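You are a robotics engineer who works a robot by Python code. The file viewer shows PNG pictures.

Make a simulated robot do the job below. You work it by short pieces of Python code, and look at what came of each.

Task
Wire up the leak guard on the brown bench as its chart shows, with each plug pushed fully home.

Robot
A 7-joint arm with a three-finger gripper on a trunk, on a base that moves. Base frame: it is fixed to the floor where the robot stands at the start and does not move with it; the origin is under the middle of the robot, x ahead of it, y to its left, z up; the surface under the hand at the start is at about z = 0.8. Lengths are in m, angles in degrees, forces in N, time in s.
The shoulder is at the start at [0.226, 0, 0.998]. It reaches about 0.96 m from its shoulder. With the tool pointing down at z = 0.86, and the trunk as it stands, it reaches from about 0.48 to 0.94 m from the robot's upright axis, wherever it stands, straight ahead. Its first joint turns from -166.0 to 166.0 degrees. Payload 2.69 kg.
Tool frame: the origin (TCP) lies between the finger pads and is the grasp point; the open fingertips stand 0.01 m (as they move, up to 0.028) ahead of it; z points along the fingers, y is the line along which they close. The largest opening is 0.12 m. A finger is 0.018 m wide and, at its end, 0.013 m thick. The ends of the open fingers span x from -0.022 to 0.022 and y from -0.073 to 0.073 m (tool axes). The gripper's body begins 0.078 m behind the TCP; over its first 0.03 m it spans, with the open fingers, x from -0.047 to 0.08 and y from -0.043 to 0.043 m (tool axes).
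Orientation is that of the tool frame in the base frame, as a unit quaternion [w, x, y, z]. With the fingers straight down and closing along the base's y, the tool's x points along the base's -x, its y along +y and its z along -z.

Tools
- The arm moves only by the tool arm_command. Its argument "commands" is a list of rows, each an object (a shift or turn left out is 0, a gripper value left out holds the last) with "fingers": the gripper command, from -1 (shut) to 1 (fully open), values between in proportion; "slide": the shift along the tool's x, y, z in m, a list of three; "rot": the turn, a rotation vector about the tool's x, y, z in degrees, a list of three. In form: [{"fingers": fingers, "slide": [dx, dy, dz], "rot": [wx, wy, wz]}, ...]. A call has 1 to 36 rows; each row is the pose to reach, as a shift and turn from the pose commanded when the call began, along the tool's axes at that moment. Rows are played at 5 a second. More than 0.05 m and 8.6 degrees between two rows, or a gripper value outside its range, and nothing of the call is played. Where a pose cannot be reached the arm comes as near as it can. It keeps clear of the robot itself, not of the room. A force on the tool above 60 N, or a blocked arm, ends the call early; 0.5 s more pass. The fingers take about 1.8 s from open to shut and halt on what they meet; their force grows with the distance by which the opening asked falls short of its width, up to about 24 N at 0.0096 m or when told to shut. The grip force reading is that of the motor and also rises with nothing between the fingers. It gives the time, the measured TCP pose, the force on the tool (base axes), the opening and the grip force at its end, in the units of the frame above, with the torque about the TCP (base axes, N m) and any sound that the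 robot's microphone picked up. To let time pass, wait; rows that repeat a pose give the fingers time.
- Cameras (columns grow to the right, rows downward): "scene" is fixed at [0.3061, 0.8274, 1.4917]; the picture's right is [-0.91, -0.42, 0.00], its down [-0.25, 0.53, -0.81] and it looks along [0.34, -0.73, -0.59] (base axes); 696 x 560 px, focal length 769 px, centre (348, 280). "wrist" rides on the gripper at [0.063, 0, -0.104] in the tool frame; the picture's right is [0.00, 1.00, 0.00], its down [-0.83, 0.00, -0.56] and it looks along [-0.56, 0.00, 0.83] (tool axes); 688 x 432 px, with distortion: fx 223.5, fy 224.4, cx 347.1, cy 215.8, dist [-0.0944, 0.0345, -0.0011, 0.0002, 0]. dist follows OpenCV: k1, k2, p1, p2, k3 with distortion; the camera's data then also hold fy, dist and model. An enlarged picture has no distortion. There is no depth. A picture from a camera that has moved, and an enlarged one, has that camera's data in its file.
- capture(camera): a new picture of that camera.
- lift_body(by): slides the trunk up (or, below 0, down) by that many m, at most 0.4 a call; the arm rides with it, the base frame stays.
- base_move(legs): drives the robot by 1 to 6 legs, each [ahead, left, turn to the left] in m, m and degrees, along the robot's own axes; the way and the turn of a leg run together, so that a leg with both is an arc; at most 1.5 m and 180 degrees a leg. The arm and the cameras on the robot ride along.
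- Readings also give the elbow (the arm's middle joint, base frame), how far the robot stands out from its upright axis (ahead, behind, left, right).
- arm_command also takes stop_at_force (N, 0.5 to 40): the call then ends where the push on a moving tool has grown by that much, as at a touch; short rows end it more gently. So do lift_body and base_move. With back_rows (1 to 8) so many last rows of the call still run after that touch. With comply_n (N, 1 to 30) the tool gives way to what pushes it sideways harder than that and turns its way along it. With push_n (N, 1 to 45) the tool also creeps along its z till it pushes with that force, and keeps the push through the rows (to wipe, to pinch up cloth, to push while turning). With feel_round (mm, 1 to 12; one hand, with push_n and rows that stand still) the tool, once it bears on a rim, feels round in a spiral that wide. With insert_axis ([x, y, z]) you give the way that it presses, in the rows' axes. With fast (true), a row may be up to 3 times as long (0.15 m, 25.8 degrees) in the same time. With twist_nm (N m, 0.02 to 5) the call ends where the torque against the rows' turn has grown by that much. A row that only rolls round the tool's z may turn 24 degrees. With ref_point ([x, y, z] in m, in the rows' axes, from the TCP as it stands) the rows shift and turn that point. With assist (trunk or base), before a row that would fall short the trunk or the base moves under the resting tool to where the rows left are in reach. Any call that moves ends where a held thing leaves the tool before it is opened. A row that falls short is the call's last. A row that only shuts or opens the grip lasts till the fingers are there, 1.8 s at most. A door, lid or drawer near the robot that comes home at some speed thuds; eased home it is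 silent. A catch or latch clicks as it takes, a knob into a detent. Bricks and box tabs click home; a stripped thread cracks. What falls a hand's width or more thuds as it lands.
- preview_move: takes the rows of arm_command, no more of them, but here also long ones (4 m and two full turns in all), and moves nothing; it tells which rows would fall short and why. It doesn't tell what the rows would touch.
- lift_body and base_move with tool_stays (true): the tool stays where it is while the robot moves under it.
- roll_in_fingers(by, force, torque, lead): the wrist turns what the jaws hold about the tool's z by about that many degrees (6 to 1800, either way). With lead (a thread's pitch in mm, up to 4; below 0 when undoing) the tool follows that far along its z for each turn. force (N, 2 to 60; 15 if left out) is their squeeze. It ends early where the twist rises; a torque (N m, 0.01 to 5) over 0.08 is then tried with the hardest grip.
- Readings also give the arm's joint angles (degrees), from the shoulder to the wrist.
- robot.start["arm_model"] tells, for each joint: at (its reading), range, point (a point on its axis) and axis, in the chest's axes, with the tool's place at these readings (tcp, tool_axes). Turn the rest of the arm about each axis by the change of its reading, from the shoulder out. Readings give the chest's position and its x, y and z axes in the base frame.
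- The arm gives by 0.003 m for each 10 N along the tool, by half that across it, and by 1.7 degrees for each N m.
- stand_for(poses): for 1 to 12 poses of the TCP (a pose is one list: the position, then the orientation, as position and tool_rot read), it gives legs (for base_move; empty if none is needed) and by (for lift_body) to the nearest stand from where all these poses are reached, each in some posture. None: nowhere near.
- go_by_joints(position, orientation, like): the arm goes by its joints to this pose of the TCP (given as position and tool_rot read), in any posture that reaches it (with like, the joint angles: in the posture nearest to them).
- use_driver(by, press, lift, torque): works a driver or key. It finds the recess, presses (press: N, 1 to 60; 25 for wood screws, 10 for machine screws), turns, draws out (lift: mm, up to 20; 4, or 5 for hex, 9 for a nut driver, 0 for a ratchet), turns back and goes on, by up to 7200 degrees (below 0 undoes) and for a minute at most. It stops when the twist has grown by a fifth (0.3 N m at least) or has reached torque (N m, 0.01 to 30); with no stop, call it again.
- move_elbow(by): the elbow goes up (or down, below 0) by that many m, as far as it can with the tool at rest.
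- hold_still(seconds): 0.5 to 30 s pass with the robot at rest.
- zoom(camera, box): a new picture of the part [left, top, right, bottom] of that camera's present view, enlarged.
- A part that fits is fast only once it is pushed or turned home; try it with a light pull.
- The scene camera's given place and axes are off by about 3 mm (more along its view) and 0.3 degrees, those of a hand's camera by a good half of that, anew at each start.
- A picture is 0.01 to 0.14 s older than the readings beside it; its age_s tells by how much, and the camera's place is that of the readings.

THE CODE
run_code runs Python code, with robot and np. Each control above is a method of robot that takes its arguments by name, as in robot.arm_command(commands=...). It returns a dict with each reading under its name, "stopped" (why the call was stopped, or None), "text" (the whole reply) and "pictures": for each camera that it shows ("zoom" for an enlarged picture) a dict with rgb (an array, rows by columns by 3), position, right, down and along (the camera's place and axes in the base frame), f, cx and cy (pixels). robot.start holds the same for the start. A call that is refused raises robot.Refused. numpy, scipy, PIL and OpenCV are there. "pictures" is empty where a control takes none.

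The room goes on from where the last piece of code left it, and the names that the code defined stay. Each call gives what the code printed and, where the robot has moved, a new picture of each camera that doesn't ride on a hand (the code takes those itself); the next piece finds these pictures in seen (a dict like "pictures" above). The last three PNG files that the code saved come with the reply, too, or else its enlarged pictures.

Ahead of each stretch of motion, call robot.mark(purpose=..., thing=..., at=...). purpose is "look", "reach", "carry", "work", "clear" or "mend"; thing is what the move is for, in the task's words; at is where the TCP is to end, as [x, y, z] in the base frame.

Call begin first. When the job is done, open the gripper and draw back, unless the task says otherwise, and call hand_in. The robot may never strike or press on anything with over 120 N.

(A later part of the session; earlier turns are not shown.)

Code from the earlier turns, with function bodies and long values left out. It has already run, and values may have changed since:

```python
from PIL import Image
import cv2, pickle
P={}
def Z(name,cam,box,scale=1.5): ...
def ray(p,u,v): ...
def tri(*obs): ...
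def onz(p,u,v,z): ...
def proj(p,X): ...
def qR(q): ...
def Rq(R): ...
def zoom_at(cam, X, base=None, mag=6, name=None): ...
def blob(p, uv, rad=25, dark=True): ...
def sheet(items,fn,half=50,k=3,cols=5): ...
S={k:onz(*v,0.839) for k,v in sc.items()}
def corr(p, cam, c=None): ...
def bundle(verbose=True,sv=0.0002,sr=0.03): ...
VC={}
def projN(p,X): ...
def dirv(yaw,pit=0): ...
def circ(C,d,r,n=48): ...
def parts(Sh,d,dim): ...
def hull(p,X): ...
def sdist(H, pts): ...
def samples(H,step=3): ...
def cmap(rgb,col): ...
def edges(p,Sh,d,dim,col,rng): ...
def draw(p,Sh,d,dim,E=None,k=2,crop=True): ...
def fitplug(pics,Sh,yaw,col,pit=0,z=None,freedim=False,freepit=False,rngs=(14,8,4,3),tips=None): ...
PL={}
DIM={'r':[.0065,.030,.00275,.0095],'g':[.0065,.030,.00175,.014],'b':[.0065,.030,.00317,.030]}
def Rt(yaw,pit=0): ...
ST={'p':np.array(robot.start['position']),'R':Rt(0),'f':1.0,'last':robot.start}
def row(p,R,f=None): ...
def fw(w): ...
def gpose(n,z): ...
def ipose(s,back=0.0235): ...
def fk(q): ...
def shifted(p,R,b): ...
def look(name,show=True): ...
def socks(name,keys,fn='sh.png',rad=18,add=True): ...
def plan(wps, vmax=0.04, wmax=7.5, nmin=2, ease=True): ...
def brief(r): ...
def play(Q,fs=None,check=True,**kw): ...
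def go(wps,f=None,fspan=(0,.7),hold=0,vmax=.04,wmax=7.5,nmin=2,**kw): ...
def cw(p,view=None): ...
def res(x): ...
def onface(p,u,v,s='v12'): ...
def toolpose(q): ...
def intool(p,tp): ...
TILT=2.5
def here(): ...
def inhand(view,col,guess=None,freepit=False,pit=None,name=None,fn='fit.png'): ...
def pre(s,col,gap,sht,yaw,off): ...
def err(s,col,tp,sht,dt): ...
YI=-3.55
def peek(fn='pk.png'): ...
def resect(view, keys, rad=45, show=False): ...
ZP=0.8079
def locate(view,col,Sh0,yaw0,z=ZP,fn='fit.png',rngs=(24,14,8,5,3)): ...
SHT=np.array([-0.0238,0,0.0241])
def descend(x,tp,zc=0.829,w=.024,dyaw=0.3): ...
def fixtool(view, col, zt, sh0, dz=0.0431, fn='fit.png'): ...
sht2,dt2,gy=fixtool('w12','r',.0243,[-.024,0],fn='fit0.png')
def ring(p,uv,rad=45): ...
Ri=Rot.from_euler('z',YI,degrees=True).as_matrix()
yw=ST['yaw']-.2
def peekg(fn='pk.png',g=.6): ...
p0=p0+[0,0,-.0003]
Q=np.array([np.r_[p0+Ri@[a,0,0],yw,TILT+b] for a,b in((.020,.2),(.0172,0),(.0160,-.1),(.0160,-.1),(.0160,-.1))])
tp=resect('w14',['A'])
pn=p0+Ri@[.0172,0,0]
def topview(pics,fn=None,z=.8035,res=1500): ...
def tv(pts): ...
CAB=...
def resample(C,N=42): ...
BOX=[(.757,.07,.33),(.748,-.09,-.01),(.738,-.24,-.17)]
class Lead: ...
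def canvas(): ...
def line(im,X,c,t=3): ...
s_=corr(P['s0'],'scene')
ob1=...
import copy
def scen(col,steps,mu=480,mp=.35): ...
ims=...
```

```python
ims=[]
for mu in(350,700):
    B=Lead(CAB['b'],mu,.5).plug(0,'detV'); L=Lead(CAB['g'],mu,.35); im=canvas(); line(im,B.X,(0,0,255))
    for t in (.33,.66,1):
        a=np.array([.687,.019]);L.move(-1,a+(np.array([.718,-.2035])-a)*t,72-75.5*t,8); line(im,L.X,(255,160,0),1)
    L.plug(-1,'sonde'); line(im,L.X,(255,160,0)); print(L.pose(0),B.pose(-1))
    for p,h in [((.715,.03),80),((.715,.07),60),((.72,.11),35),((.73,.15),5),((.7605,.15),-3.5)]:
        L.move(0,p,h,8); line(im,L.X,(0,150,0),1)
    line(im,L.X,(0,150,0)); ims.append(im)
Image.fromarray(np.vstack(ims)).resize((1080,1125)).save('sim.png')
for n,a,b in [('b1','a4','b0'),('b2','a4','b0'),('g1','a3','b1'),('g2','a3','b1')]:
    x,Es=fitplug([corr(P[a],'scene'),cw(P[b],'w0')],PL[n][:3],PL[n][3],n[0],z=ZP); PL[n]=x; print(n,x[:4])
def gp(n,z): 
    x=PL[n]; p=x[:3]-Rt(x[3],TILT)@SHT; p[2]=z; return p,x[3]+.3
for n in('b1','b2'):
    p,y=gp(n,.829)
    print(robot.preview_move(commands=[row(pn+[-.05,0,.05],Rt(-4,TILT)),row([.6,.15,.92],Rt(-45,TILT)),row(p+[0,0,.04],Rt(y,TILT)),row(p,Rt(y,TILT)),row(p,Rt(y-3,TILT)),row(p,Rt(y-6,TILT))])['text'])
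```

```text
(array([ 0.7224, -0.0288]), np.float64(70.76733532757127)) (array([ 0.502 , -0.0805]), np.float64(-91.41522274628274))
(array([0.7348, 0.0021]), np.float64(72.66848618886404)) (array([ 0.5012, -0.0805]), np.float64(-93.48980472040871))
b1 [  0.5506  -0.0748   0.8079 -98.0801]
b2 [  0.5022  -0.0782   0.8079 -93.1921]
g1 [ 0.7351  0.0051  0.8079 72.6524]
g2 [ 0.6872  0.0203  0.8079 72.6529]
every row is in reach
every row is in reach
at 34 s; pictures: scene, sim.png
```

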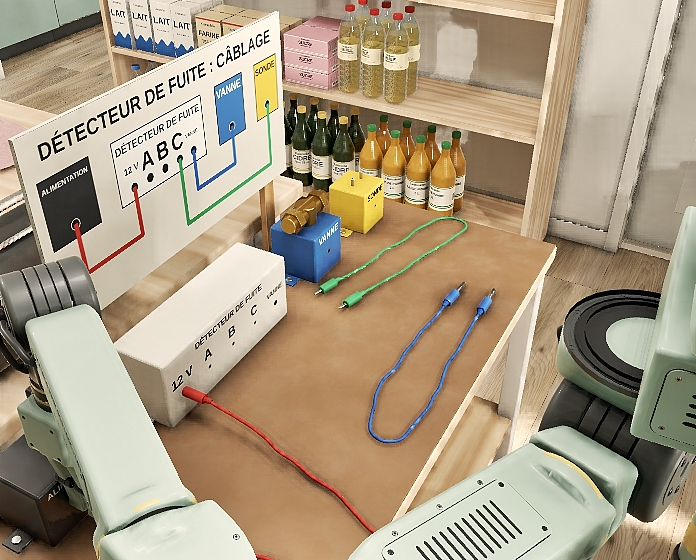

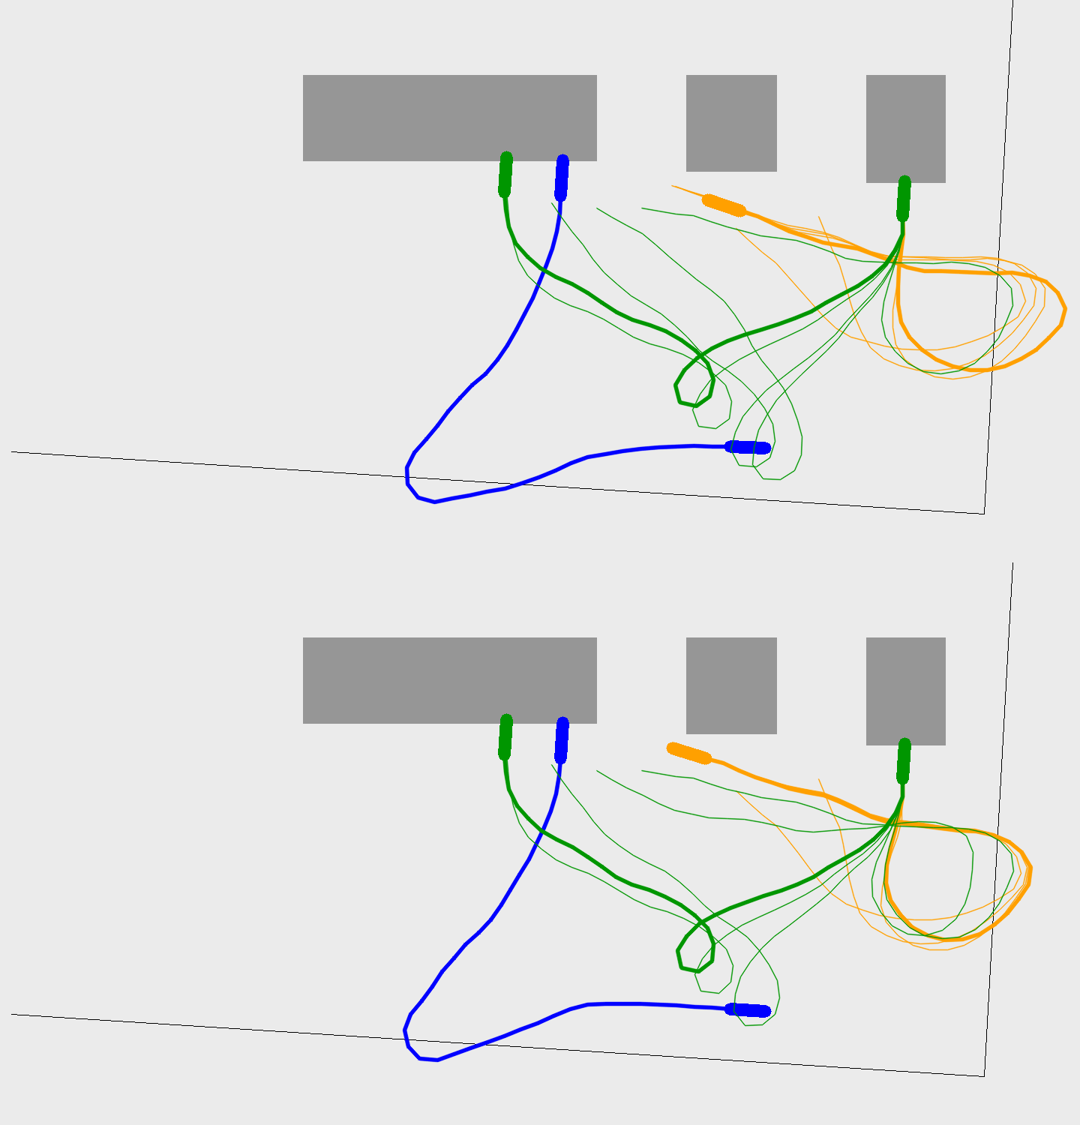

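```python
ims=[]
for mu in(350,700):
    L0=Lead(CAB['g'],mu,.35); L0.plug(-1,'sonde')
    for path in ([((.715,.03),80),((.715,.07),85),((.715,.11),85),((.715,.15),80),((.715,.19),70),((.73,.17),35),((.735,.15),0),((.7605,.15),-3.5)],
                 [((.715,.03),85),((.71,.07),100),((.705,.11),100),((.705,.15),95),((.705,.18),80),((.72,.175),40),((.735,.15),0),((.7605,.15),-3.5)]):
        L=copy.deepcopy(L0); im=canvas(); line(im,B.X,(0,0,255)); line(im,L.X,(255,160,0))
        for p,h in path:
            for t in(.5,1):
                p_,h_=L.pose(0); L.move(0,p_+(np.array(p)-p_)*t,h_+(h-h_)*t,4); line(im,L.X,(0,150,0),1)
        line(im,L.X,(0,150,0)); ims.append(im[:,520:])
Image.fromarray(np.vstack([np.hstack(ims[:2]),np.hstack(ims[2:])])).resize((1380,1125)).save('sim.png')
```

```text
at 34 s; pictures: sim.png
```

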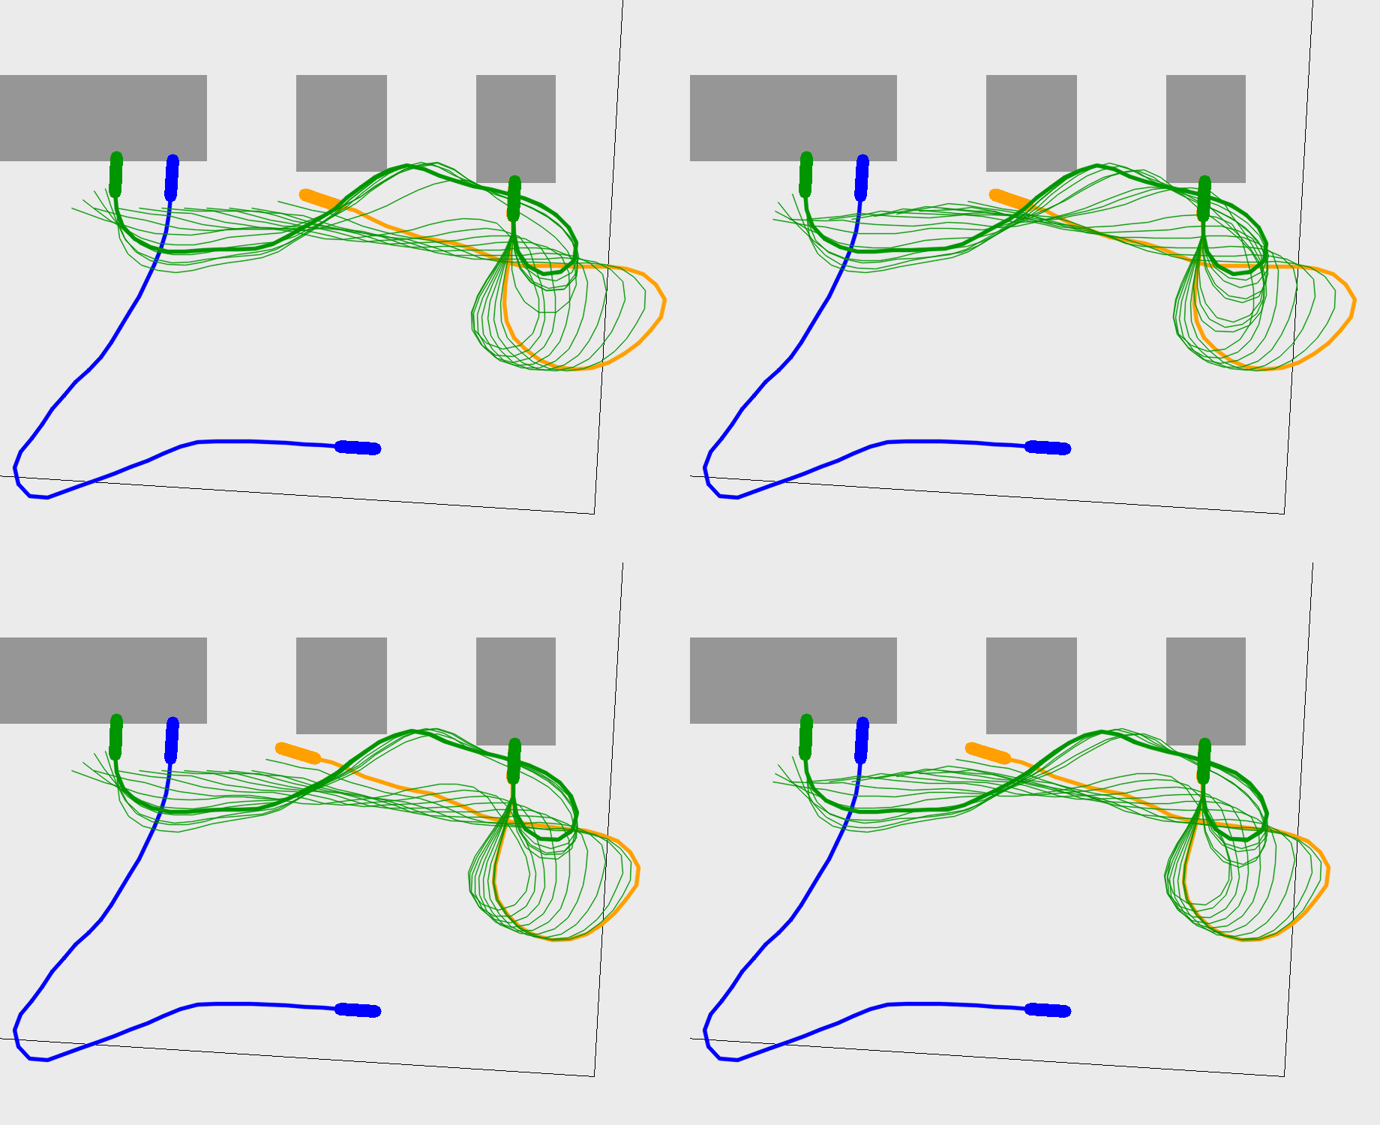

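```python
a5=corr(P['a5'],'scene'); b1=cw(P['b1'],'w0')
print('boss',tri((a5,435,448),(b1,745,706)))
print('pipe end',tri((a5,262,662),(b1,920,684)))
Z('v0','scene',[272,180,342,236],2)
Image.fromarray(P['b1']['rgb'][270:390,270:480]).resize((1260,720),Image.LANCZOS).save('v1.png')
print('pins',tri((a5,906,185),(b1,259,614)))
for mu in (350,500,700):
  for mp in(.3,.5):
    L=Lead(CAB['g'],mu,mp); L.move(0,(.733,.05),72,8); a=L.pose(-1); L.plug(0,'sonde'); print(mu,mp,a,L.pose(-1))
```

```text
boss (array([ 0.7879, -0.0519,  0.9117]), [0.28, 0.28])
pipe end (array([ 0.79  , -0.0011,  0.9021]), [0.17, 0.17])
v0 (560, 696, 3) 7649.0 755.7 995.9
pins (array([ 0.7749, -0.1919,  0.8911]), [0.46, 0.46])
350 0.3 (array([0.6914, 0.0232]), np.float64(64.78765877743506)) (array([ 0.6656, -0.0555]), np.float64(49.424794715797304))
350 0.5 (array([0.6898, 0.0203]), np.float64(66.77331632491742)) (array([ 0.6848, -0.0068]), np.float64(47.158439756231516))
500 0.3 (array([0.6899, 0.0209]), np.float64(67.9744475020077)) (array([ 0.6738, -0.0365]), np.float64(52.87452791664571))
500 0.5 (array([0.6884, 0.0197]), np.float64(71.13342922188554)) (array([0.6895, 0.0092]), np.float64(54.14595105571451))
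700 0.3 (array([0.6883, 0.0198]), np.float64(72.00965922818864)) (array([ 0.6852, -0.0012]), np.float64(61.29505729705098))
700 0.5 (array([0.6881, 0.0196]), np.float64(72.22763576977786)) (array([0.6892, 0.017 ]), np.float64(65.18708947257915))
at 34 s; pictures: v0.png, v1.png
```

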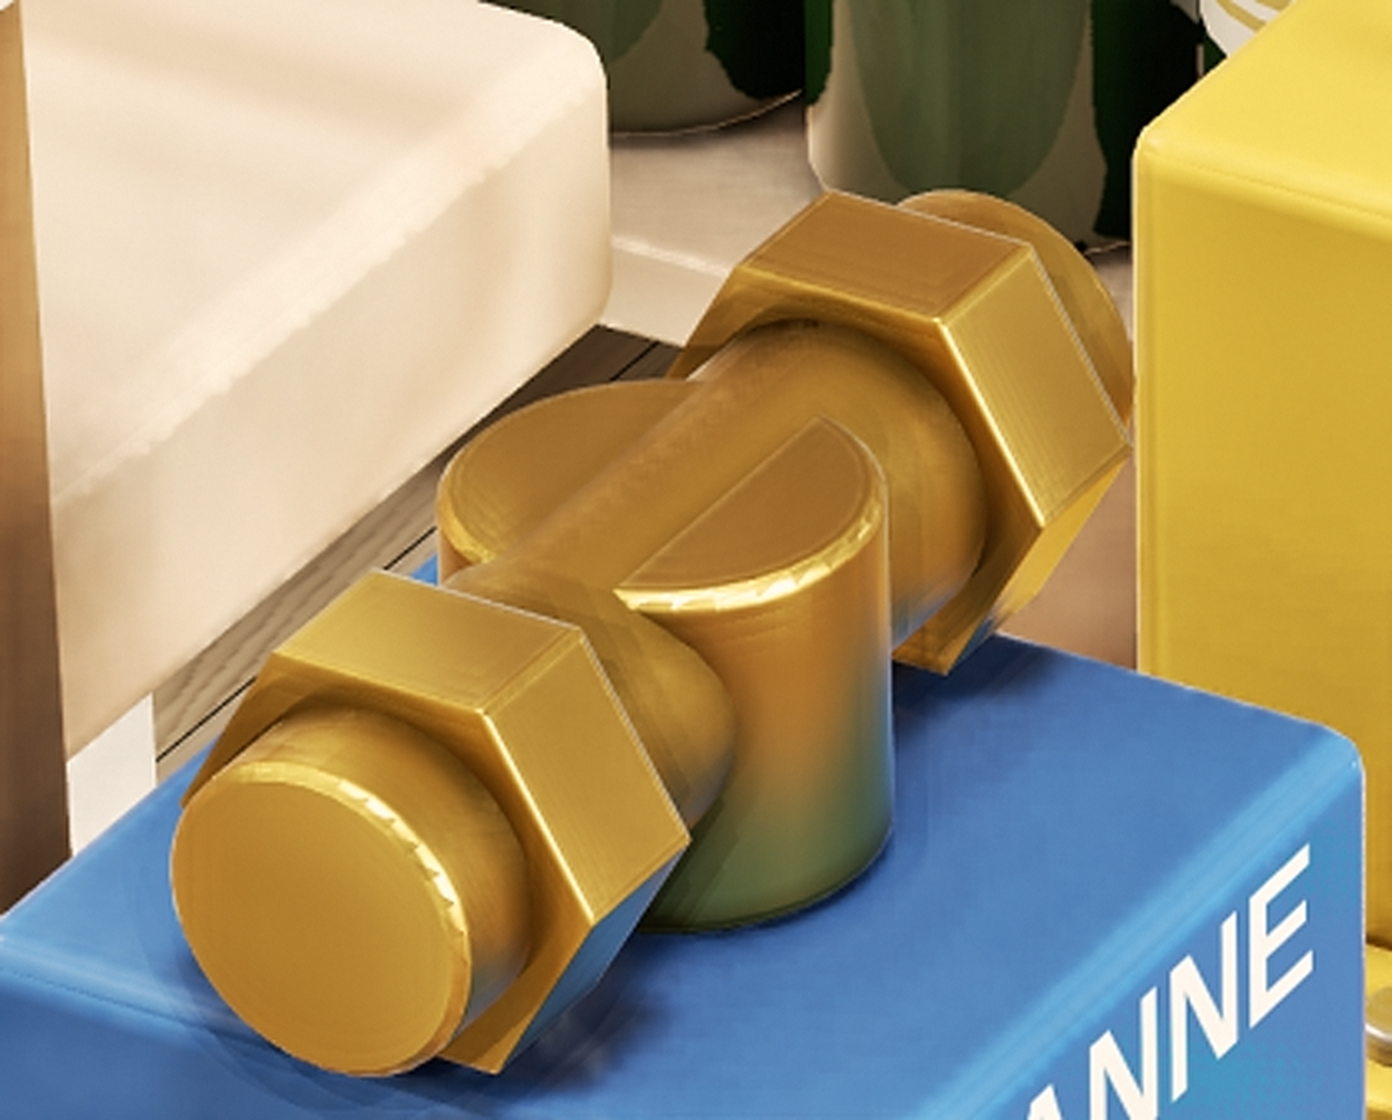

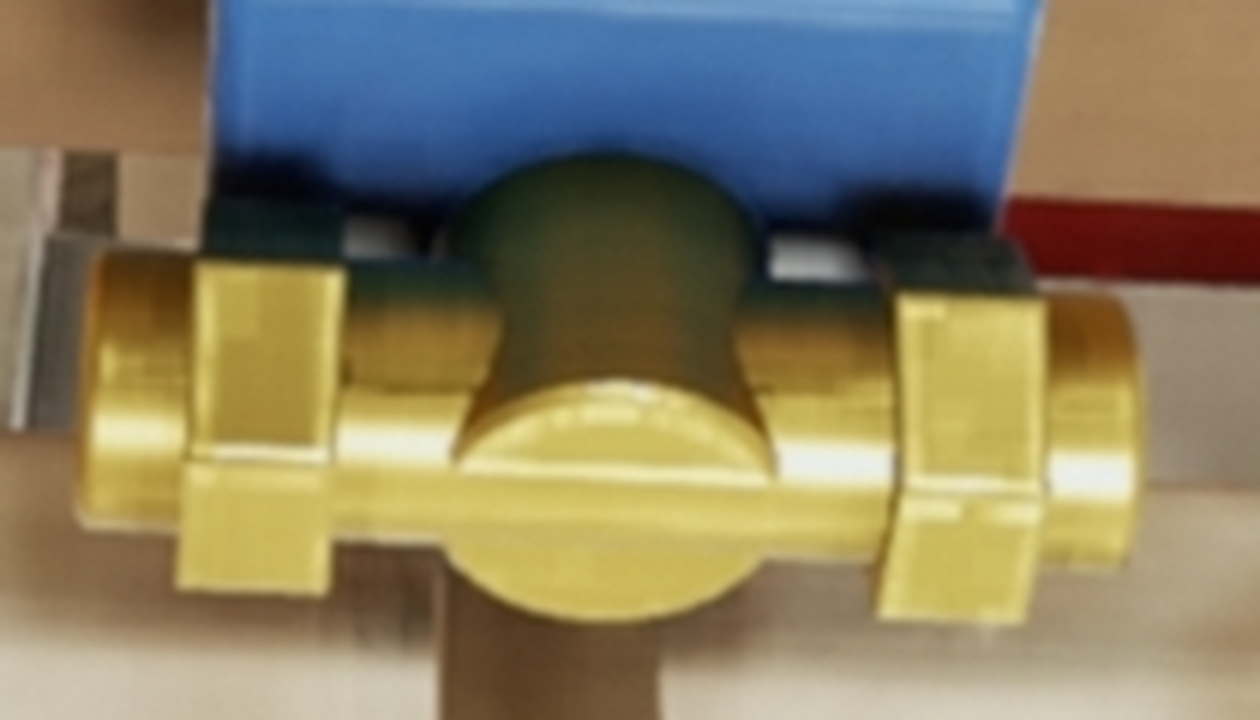

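```python
Q=np.array([np.r_[p0+Ri@[a,0,0],yw,TILT-.1] for a in(.0143,.0143,.0143)])
r=play(Q)
look('w15',show=False); tp=resect('w15',['A']); e=err('alim','r',tp,sht2,dt2)
assert e[0]<-.0097 and r['contact_force'][0]>2
pn=p0+Ri@[.0158,0,-.0004]
robot.mark(purpose='clear',thing='red plug in the ALIMENTATION socket',at=list(map(float,pn+Ri@[-.008,0,.022])))
r=play(np.array([np.r_[pn,yw,TILT]]*3),[fw(.028)]*3)
pg,yg=gp('b1',.829)
robot.mark(purpose='reach',thing='first blue plug',at=list(map(float,pg)))
r=go([(pn+Ri@[-.006,0,.020],yw,TILT),([0.70,0.40,0.905],-12,TILT),([0.585,0.06,0.90],-72,TILT),(pg+[-.001,.001,.039],yg,TILT)],vmax=.04)
look('w16')
```

```text
t 34.6 pos [0.7552, 0.4718, 0.8624] F [6.3, 0.9, -3.0] T [-0.04, -0.04, 0.02] w 0.0128 gf 24.0 q [-72.0, 96.7, 80.6, 105.0, 82.3, 95.1, 149.8] stopped None
   ['mean force: [6.08, -0.12, -2.95]', "joints allow a turn about the tool's z of: [20.0, -290.0]"]
   cmd [0.7528 0.4721 0.8638] -3.822476267069961 read-cmd mm [ 2.3731 -0.2729 -1.4207]
resect w15 [-0.06  0.   -0.09 -0.   -0.02 -0.  ] [-0.  0.]
socket - tip (along,left,up) mm [-10.7416   0.7003   1.1418] plug yaw -3.7603306611699177 pitch 0.18599520540720194
t 35.3 pos [0.7544, 0.4717, 0.8633] F [-0.1, 1.0, -0.2] T [0.0, 0.0, 0.02] w 0.0276 gf 0.1 q [-72.1, 96.7, 80.5, 105.2, 82.3, 95.1, 149.7] stopped None
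   ['mean force: [0.0, -0.14, -0.17]', "joints allow a turn about the tool's z of: [20.0, -290.0]"]
   cmd [0.7543 0.472  0.8634] -3.822476267069961 read-cmd mm [ 0.076  -0.28   -0.1207]
t 39.3 pos [0.5519, -0.0508, 0.8683] F [0.2, -0.2, 0.6] T [0.0, -0.01, 0.03] w 0.0276 gf 0.1 q [-4.8, 101.5, 81.4, 112.9, 76.6, 90.9, 168.4] stopped None
   ["joints allow a turn about the tool's z of: [0.0, -350.0]"]
   cmd [ 0.5531 -0.0492  0.868 ] -97.78014182684291 read-cmd mm [-1.1877 -1.551   0.3   ]
at 39 s; pictures: scene, w16.png
```

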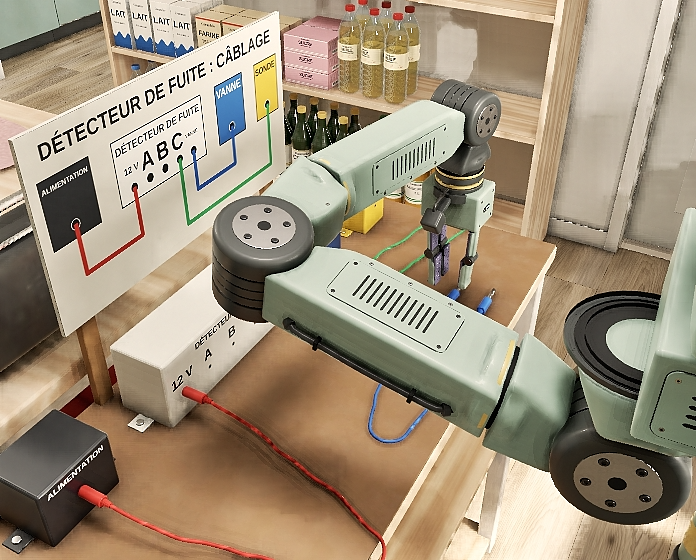

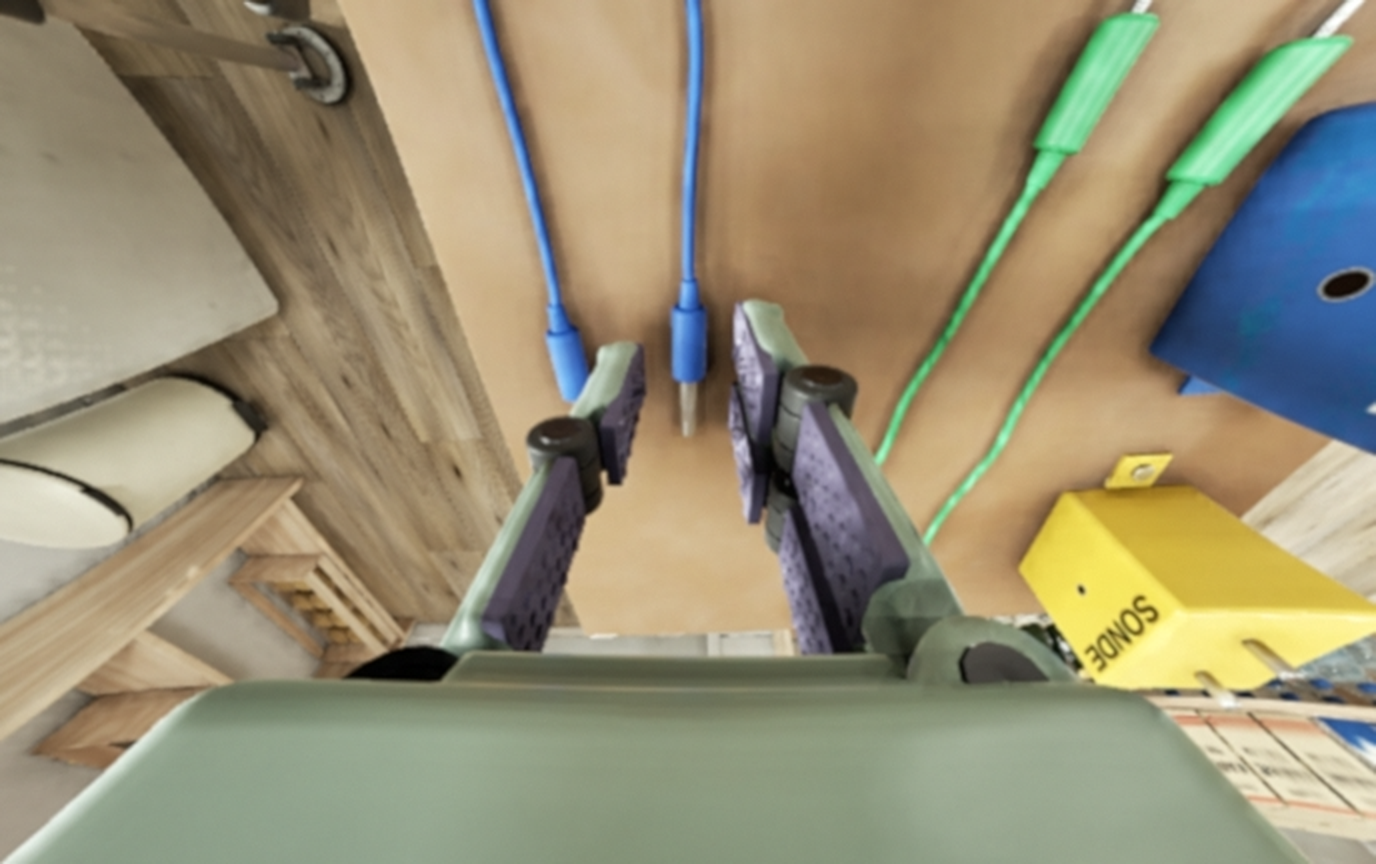

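```python
print(r['elbow'],r['chest position'])
o=socks('w16',['sonde'],rad=40)
bundle(1,sv=0.0007,sr=0.04); print(VC['w16']*1000)
x,xf,tp=locate('w16','b',PL['b1'][:3],PL['b1'][3])
Z('e0','scene',[400,160,556,286],2)
s=robot.capture(camera='scene')['pictures']['scene']
ims=[]
for k in('alim','v12'):
    z=corr(zoom_at('scene',S[k]-[.01,0,0],corr(s,'scene')),'scene')
    ims.append(draw(z,S[k],dirv(YI),DIM['r'],None,k=3,crop=340))
    xx,_=fitplug([z],S[k],YI,'r',z=S[k][2]); print(k,Ri.T@(xx[:3]-S[k])*1000,xx[3])
Image.fromarray(np.hstack(ims)).save('home.png')
```

```text
[0.6379, 0.3071, 1.0759] [0.1869, 0.3142, 0.9969]
sonde [-1.5  0. ] 
cost 10.2 n 32
scene [-0.0448  0.0191 -0.313 ] [ 0.2367 -0.0814 -0.2108]
wrist [ 1.2543 -0.2368  0.1104] [ 0.0095 -0.0368 -0.1228] sd [0.5153 0.9135 1.1816] [0.0781 0.0533 0.0761]
A [0.7665 0.2496 0.8425] [0.5  0.55 1.5 ]
B [0.7635 0.1996 0.8425] [0.5  0.55 1.5 ]
C [0.7605 0.1497 0.8425] [0.52 0.56 1.5 ]
alim [0.78   0.4692 0.8425] [0.65 0.63 1.51]
detV [0.7574 0.0998 0.8425] [0.54 0.59 1.5 ]
sonde [ 0.7387 -0.2045  0.8425] [0.83 0.86 1.5 ]
v12 [0.7696 0.2995 0.8425] [0.52 0.56 1.5 ]
vanne [ 0.7483 -0.0499  0.8425] [0.67 0.71 1.5 ]
[ 0.0551 -0.0051 -0.0488 -0.0029  0.0219 -0.0055]
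plug [  0.5491  -0.074    0.8079 -98.0853] in tool [-0.0214 -0.0003  0.0643] | free depth [  0.5493  -0.0732   0.8094 -98.0929] [-0.0206 -0.0003  0.0627] 164
tool [ 0.5527 -0.0501  0.8712] off [-0.0004 -0.0009  0.0032] rot [ 0.0409 -0.025  -0.0985]
e0 (560, 696, 3) 3419.1 -229.8 533.3
alim [ 0.2289 -0.0498  0.0001] -4.080529336939949
v12 [ 0.0924 -0.0573 -0.0002] -3.56701830280039
at 39 s; pictures: fit.png, e0.png, home.png
```

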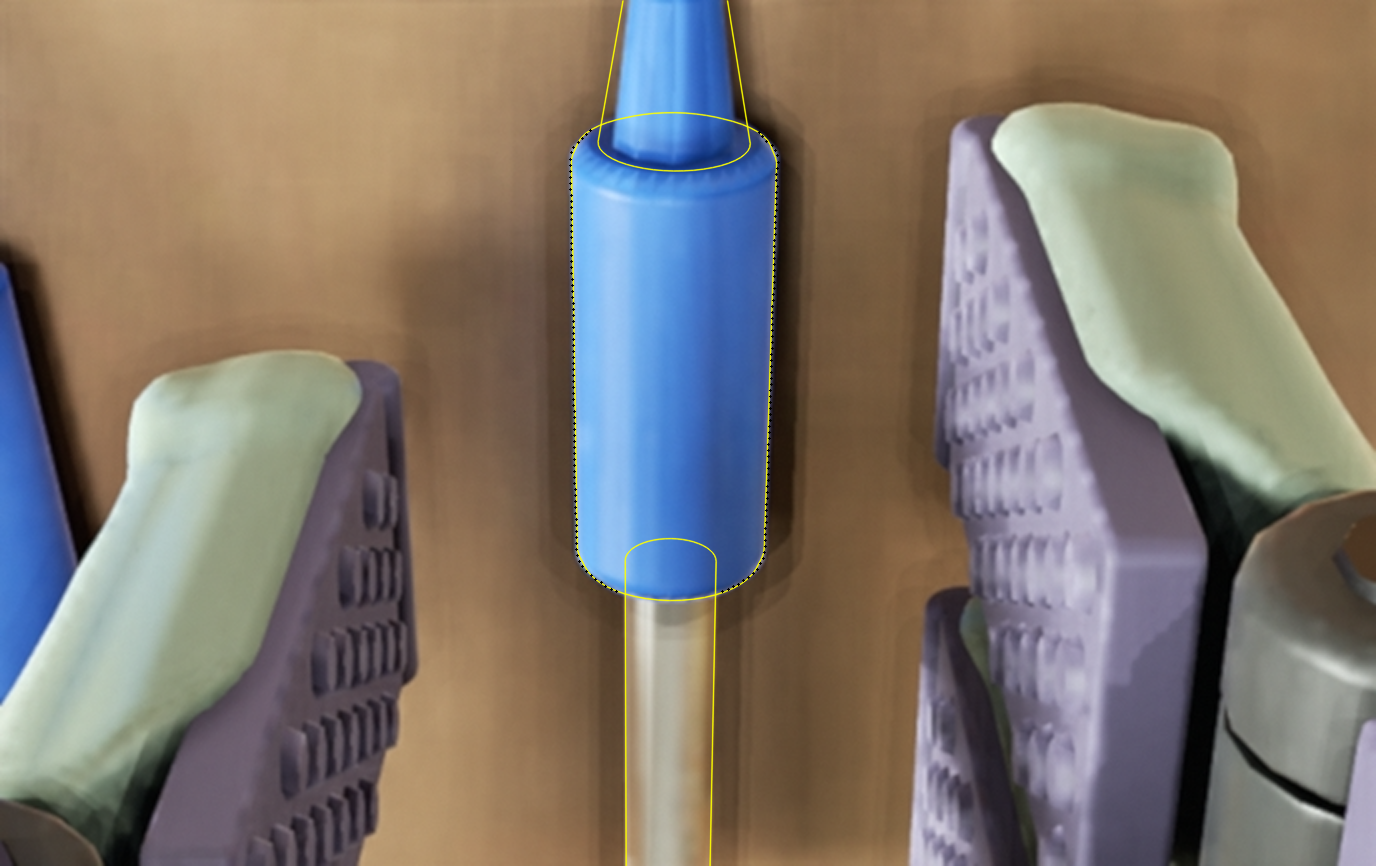

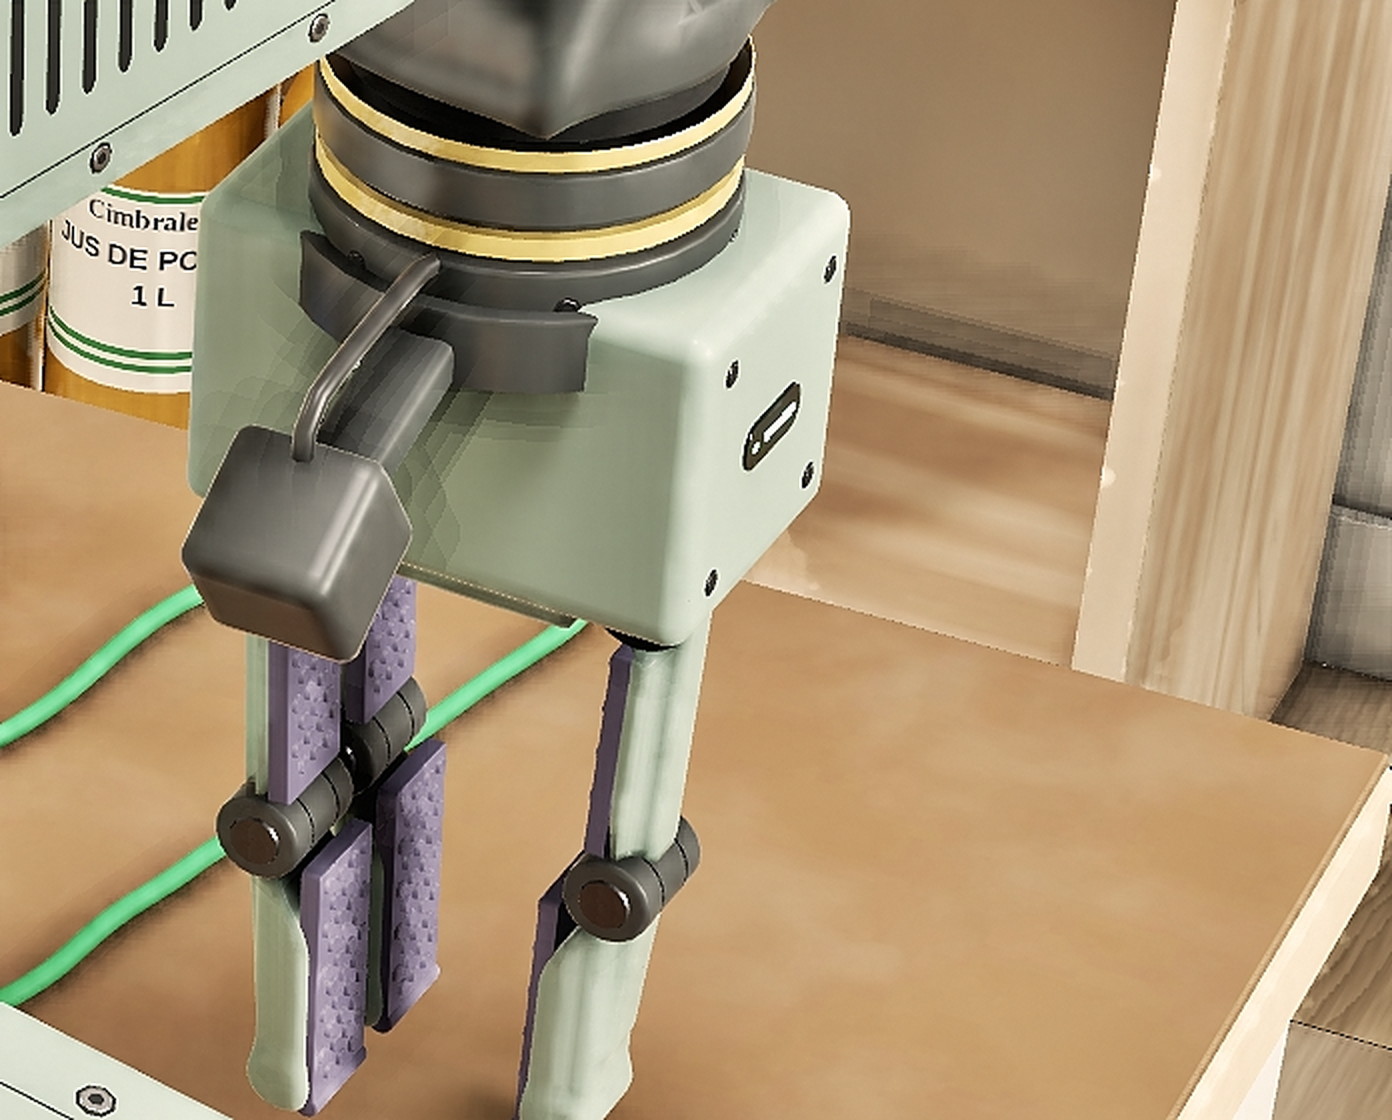

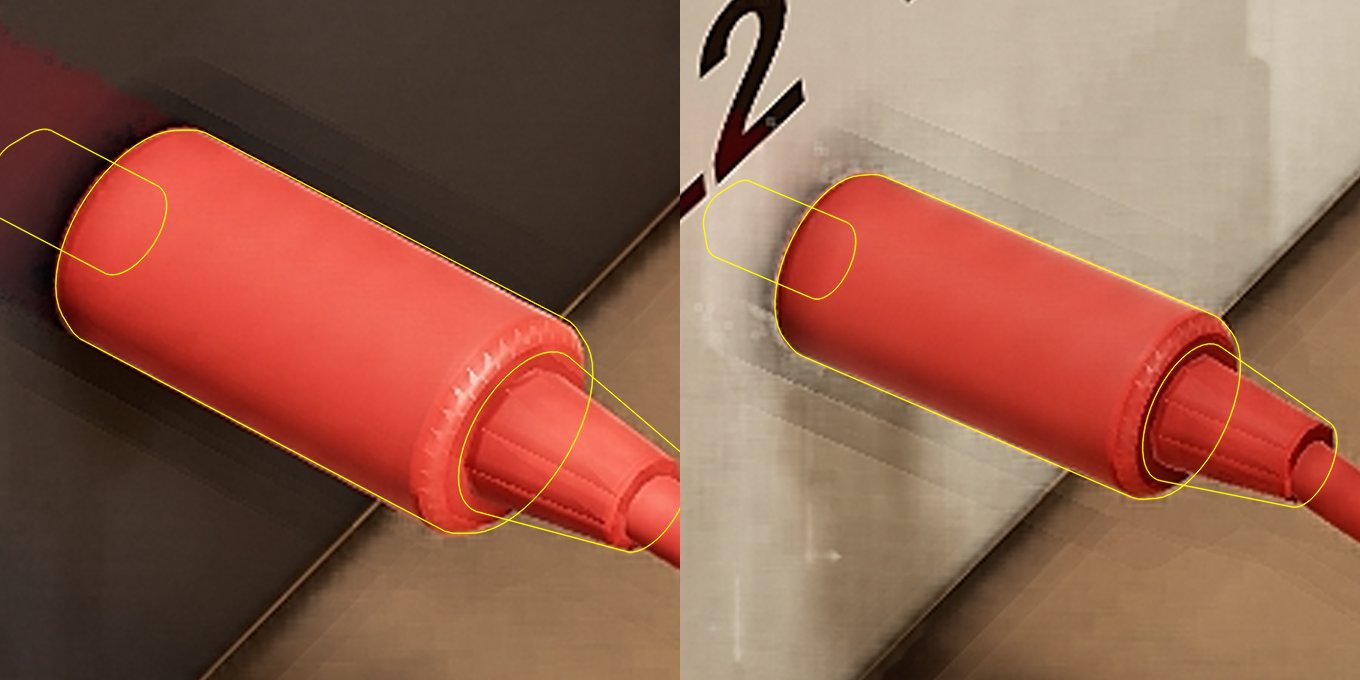

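```python
xm=x.copy(); xm[:3]=x[:3]*.7+xf[:3]*.3
r=descend(xm,tp)
look('w17',show=False)
tp=resect('w17',['sonde'],rad=40)
x,xf,tp=locate('w17','b',x[:3],x[3])
```

```text
z by camera 0.8282313336636684
t 41.4 pos [0.5532, -0.0481, 0.8296] F [-0.4, -0.5, 0.1] T [0.01, 0.02, 0.01] w 0.0246 gf 0.1 q [-5.2, 98.8, 85.4, 114.6, 80.6, 88.1, 167.9] stopped None
   ["joints allow a turn about the tool's z of: [0.0, -340.0]"]
   cmd [ 0.5529 -0.0483  0.829 ] -97.78527705717084 read-cmd mm [0.2726 0.2274 0.6   ]
resect w17 [ 0.78 -0.35 -0.48  0.01  0.15 -0.1 ] [ 0.1 -0.1]
plug [  0.5494  -0.0741   0.8079 -98.4034] in tool [-0.0254 -0.001   0.0252] | free depth [  0.5494  -0.0742   0.8078 -98.4175] [-0.0255 -0.001   0.0253] 145
tool [ 0.5541 -0.0481  0.8319] off [0.0011 0.0003 0.0029] rot [ 0.171  -0.0468 -0.0239]
at 41 s; pictures: scene, fit.png
```

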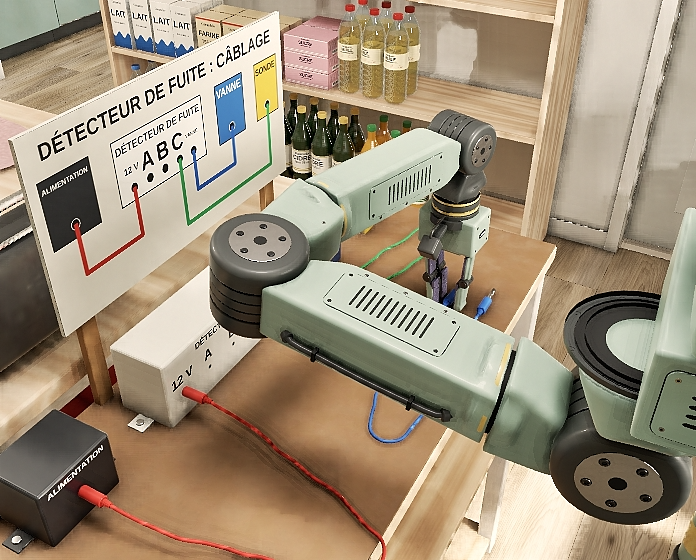

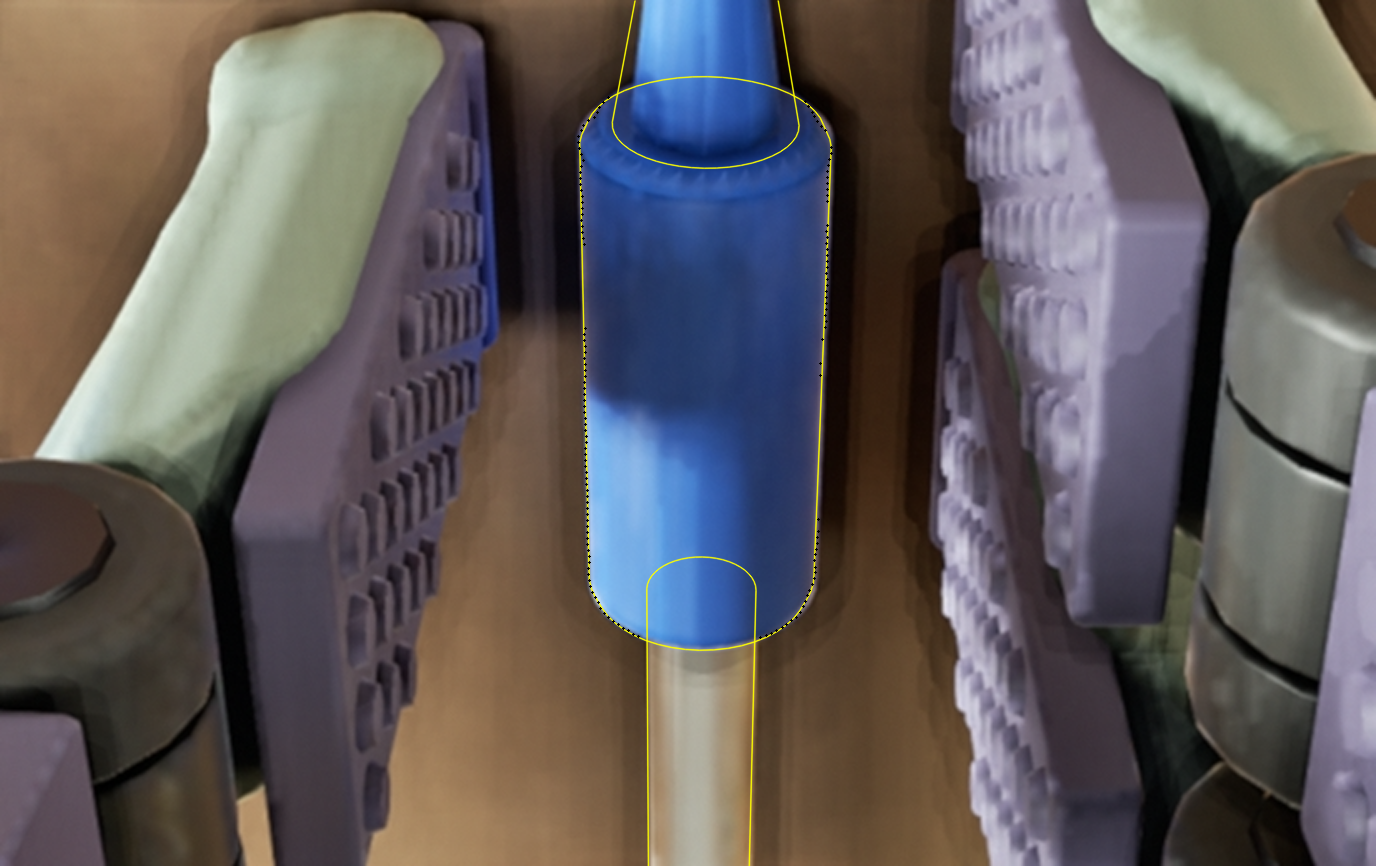

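```python
q=here(); q[:3]+=ST['R']@[-.0012,-.0009,0]+[0,0,-.0005]
r=play(np.array([q,q]),[fw(.02),-1],check=False)
look('w18',show=False)
tp=resect('w18',['sonde'],rad=40); print('depth by height',(tp[1].T@(x[:3]-tp[0])))
x1,_=inhand('w18','b',fn='fit.png')
sht,dt,gy=fixtool('w18','b',.0246,[-.024,0],fn='fit0.png')
```

```text
t 42.3 pos [0.5525, -0.0506, 0.8282] F [0.8, 0.0, 0.7] T [0.02, -0.02, -0.06] w 0.0129 gf 23.6 q [-5.0, 98.8, 85.6, 114.5, 80.7, 88.0, 167.8] stopped None
   ["joints allow a turn about the tool's z of: [0.0, -340.0]"]
   cmd [ 0.5519 -0.0494  0.8286] -97.78527705717084 read-cmd mm [ 0.6267 -1.2067 -0.3523]
resect w18 [ 0.4  -0.63 -0.11  0.06  0.07 -0.11] [ 0.1 -0.1]
depth by height [-0.0236 -0.0004  0.0242]
plug [  0.5495  -0.0749   0.8075 -98.2259   0.    ] in tool [-0.0243 -0.0003  0.0247] dir [-0.999  -0.0099  0.0434] 122
in tool [-0.0242 -0.0003  0.0246] [-0.999  -0.0111  0.0436] yaw in grip -0.6380073664461635 120
at 42 s; pictures: scene, fit.png, fit0.png
```

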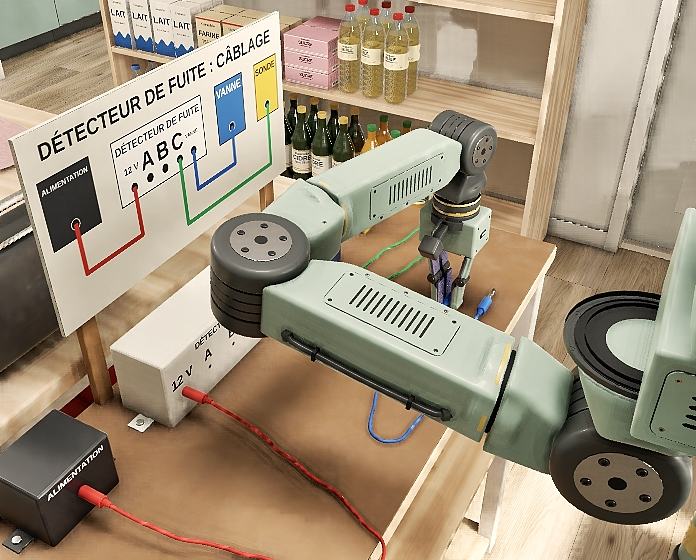

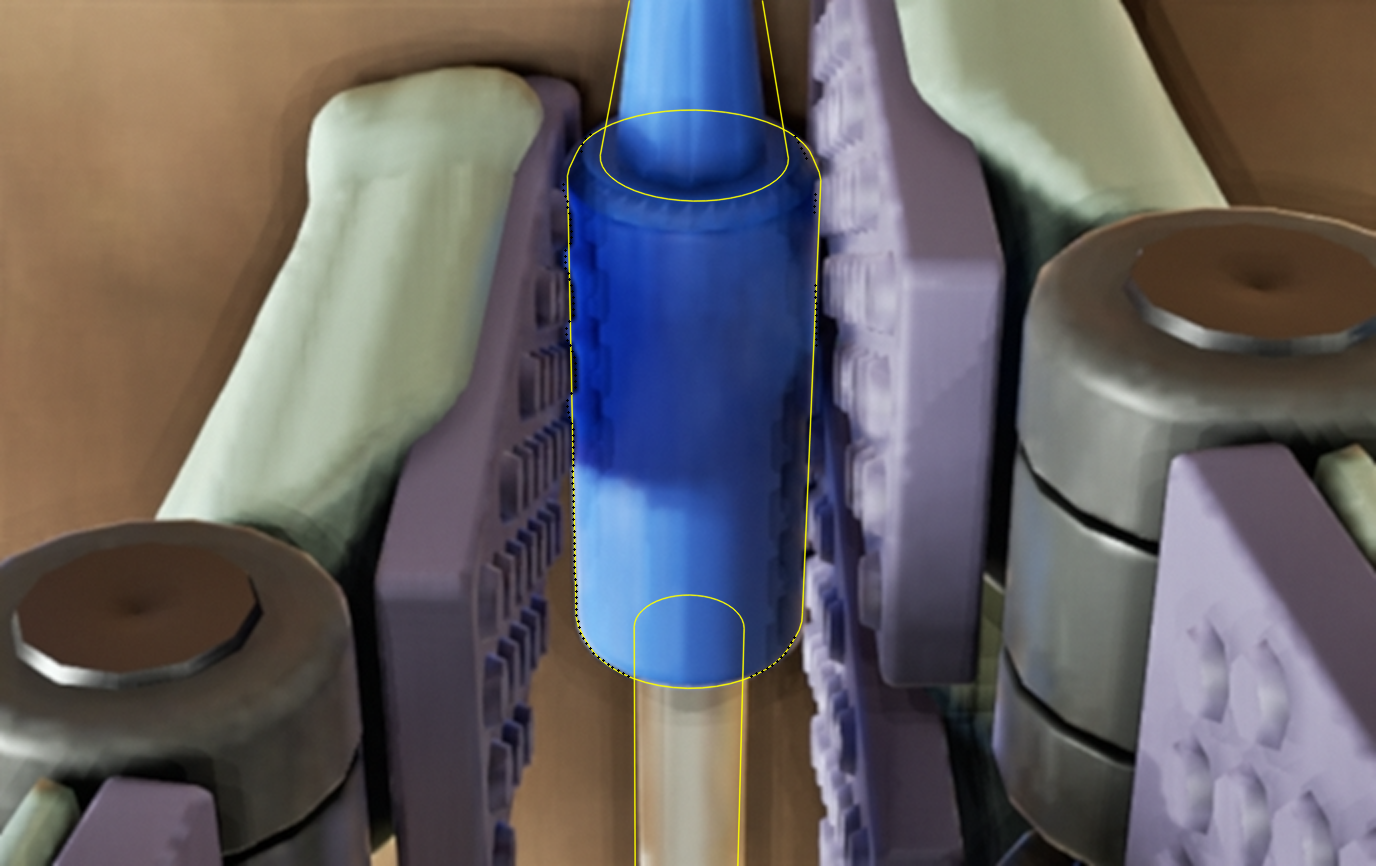

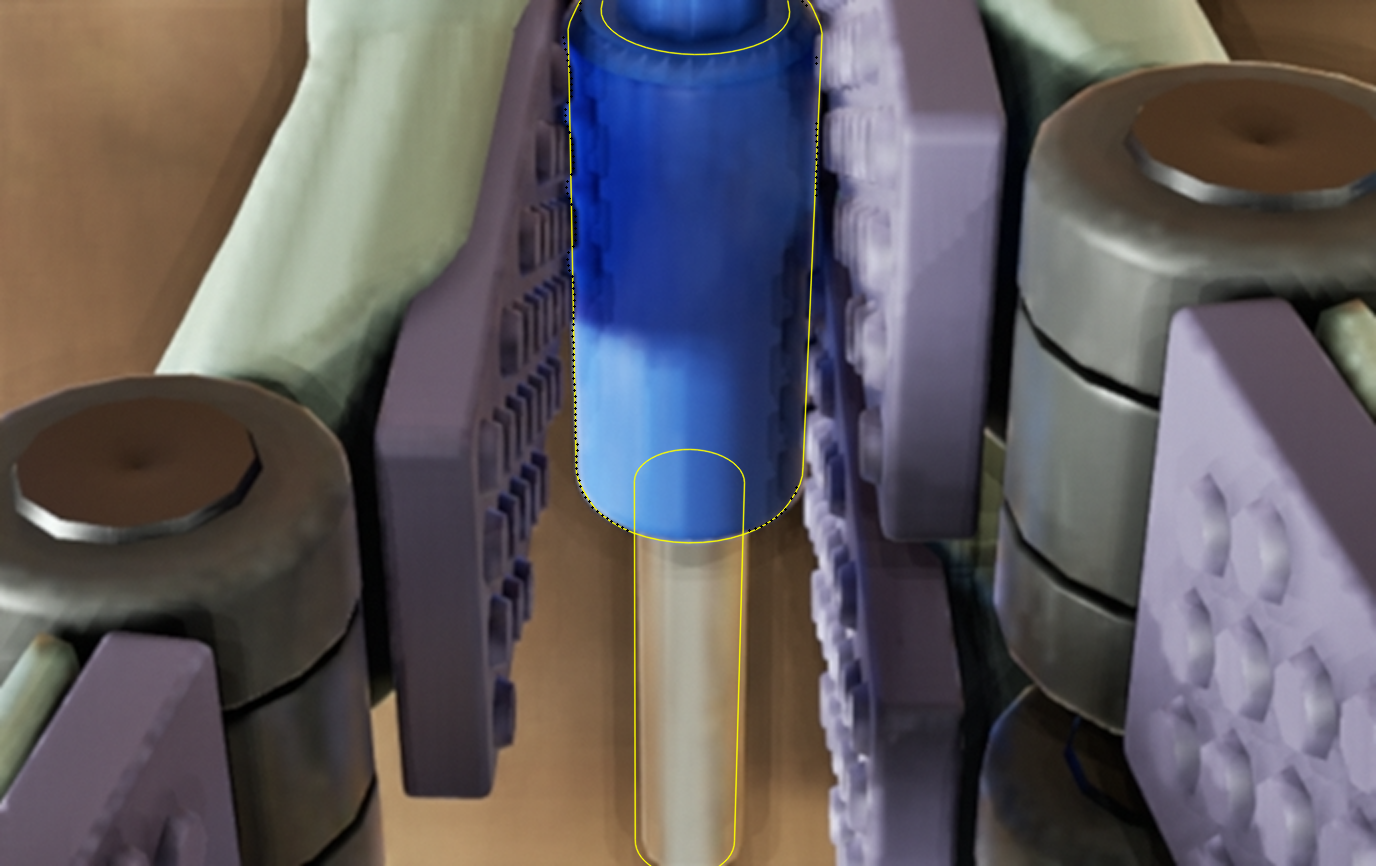

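```python
def ref(name,box=(286,182,401,254)):
    z=robot.zoom(camera='wrist',box=list(box))['pictures']['zoom']; z['scale']=1; P[name]=z; return z
def cmp(a,b,g=.7,fn='cmp.png'):
    im=np.hstack([P[a]['rgb'][:,215:485],P[b]['rgb'][:,215:485]]); Image.fromarray((255*(im/255)**g).astype(np.uint8)).resize((1350,1082),Image.LANCZOS).save(fn)
BB=(286,188,401,260)
ref('k0',BB)
sht=np.array([-0.0241,-0.0002,0.0245]); yw=YI+.2
t=pre('detV','b',.007,sht,yw,np.array([.0012,-.001,.0024])); print(t,yw)
robot.mark(purpose='carry',thing="first blue plug to the detector's VANNE socket",at=list(map(float,t)))
p0=ST['p']
r=go([(p0+[0.004,0.006,.018],ST['yaw']+5,TILT),(t-dirv(YI)*.028+[0,-.008,0],-14,TILT),(t,yw,TILT)],vmax=.025)
look('w19')
ref('k1',BB); cmp('k0','k1')
o=socks('w19',['detV','B','C','A','vanne'],rad=45,add=False)
```

```text
[0.6942 0.1048 0.8635] -3.3499999999999996
t 45.7 pos [0.6937, 0.1041, 0.8658] F [0.3, -0.6, 0.5] T [0.0, 0.01, 0.0] w 0.0129 gf 24.0 q [-30.0, 107.1, 86.0, 112.0, 75.1, 86.9, 101.0] stopped None
   ["joints allow a turn about the tool's z of: [70.0, -280.0]"]
   cmd [0.6942 0.1048 0.8635] -3.350000000000001 read-cmd mm [-0.5021 -0.6619  2.2808]
detV [ -1.9 -11. ] B [ -1.1 -10.2] C [-15.3  25.6] A [-1.3 -9.3] vanne [-1.6 -9.9]
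at 46 s; pictures: scene, w19.png, cmp.png, sh.png
```

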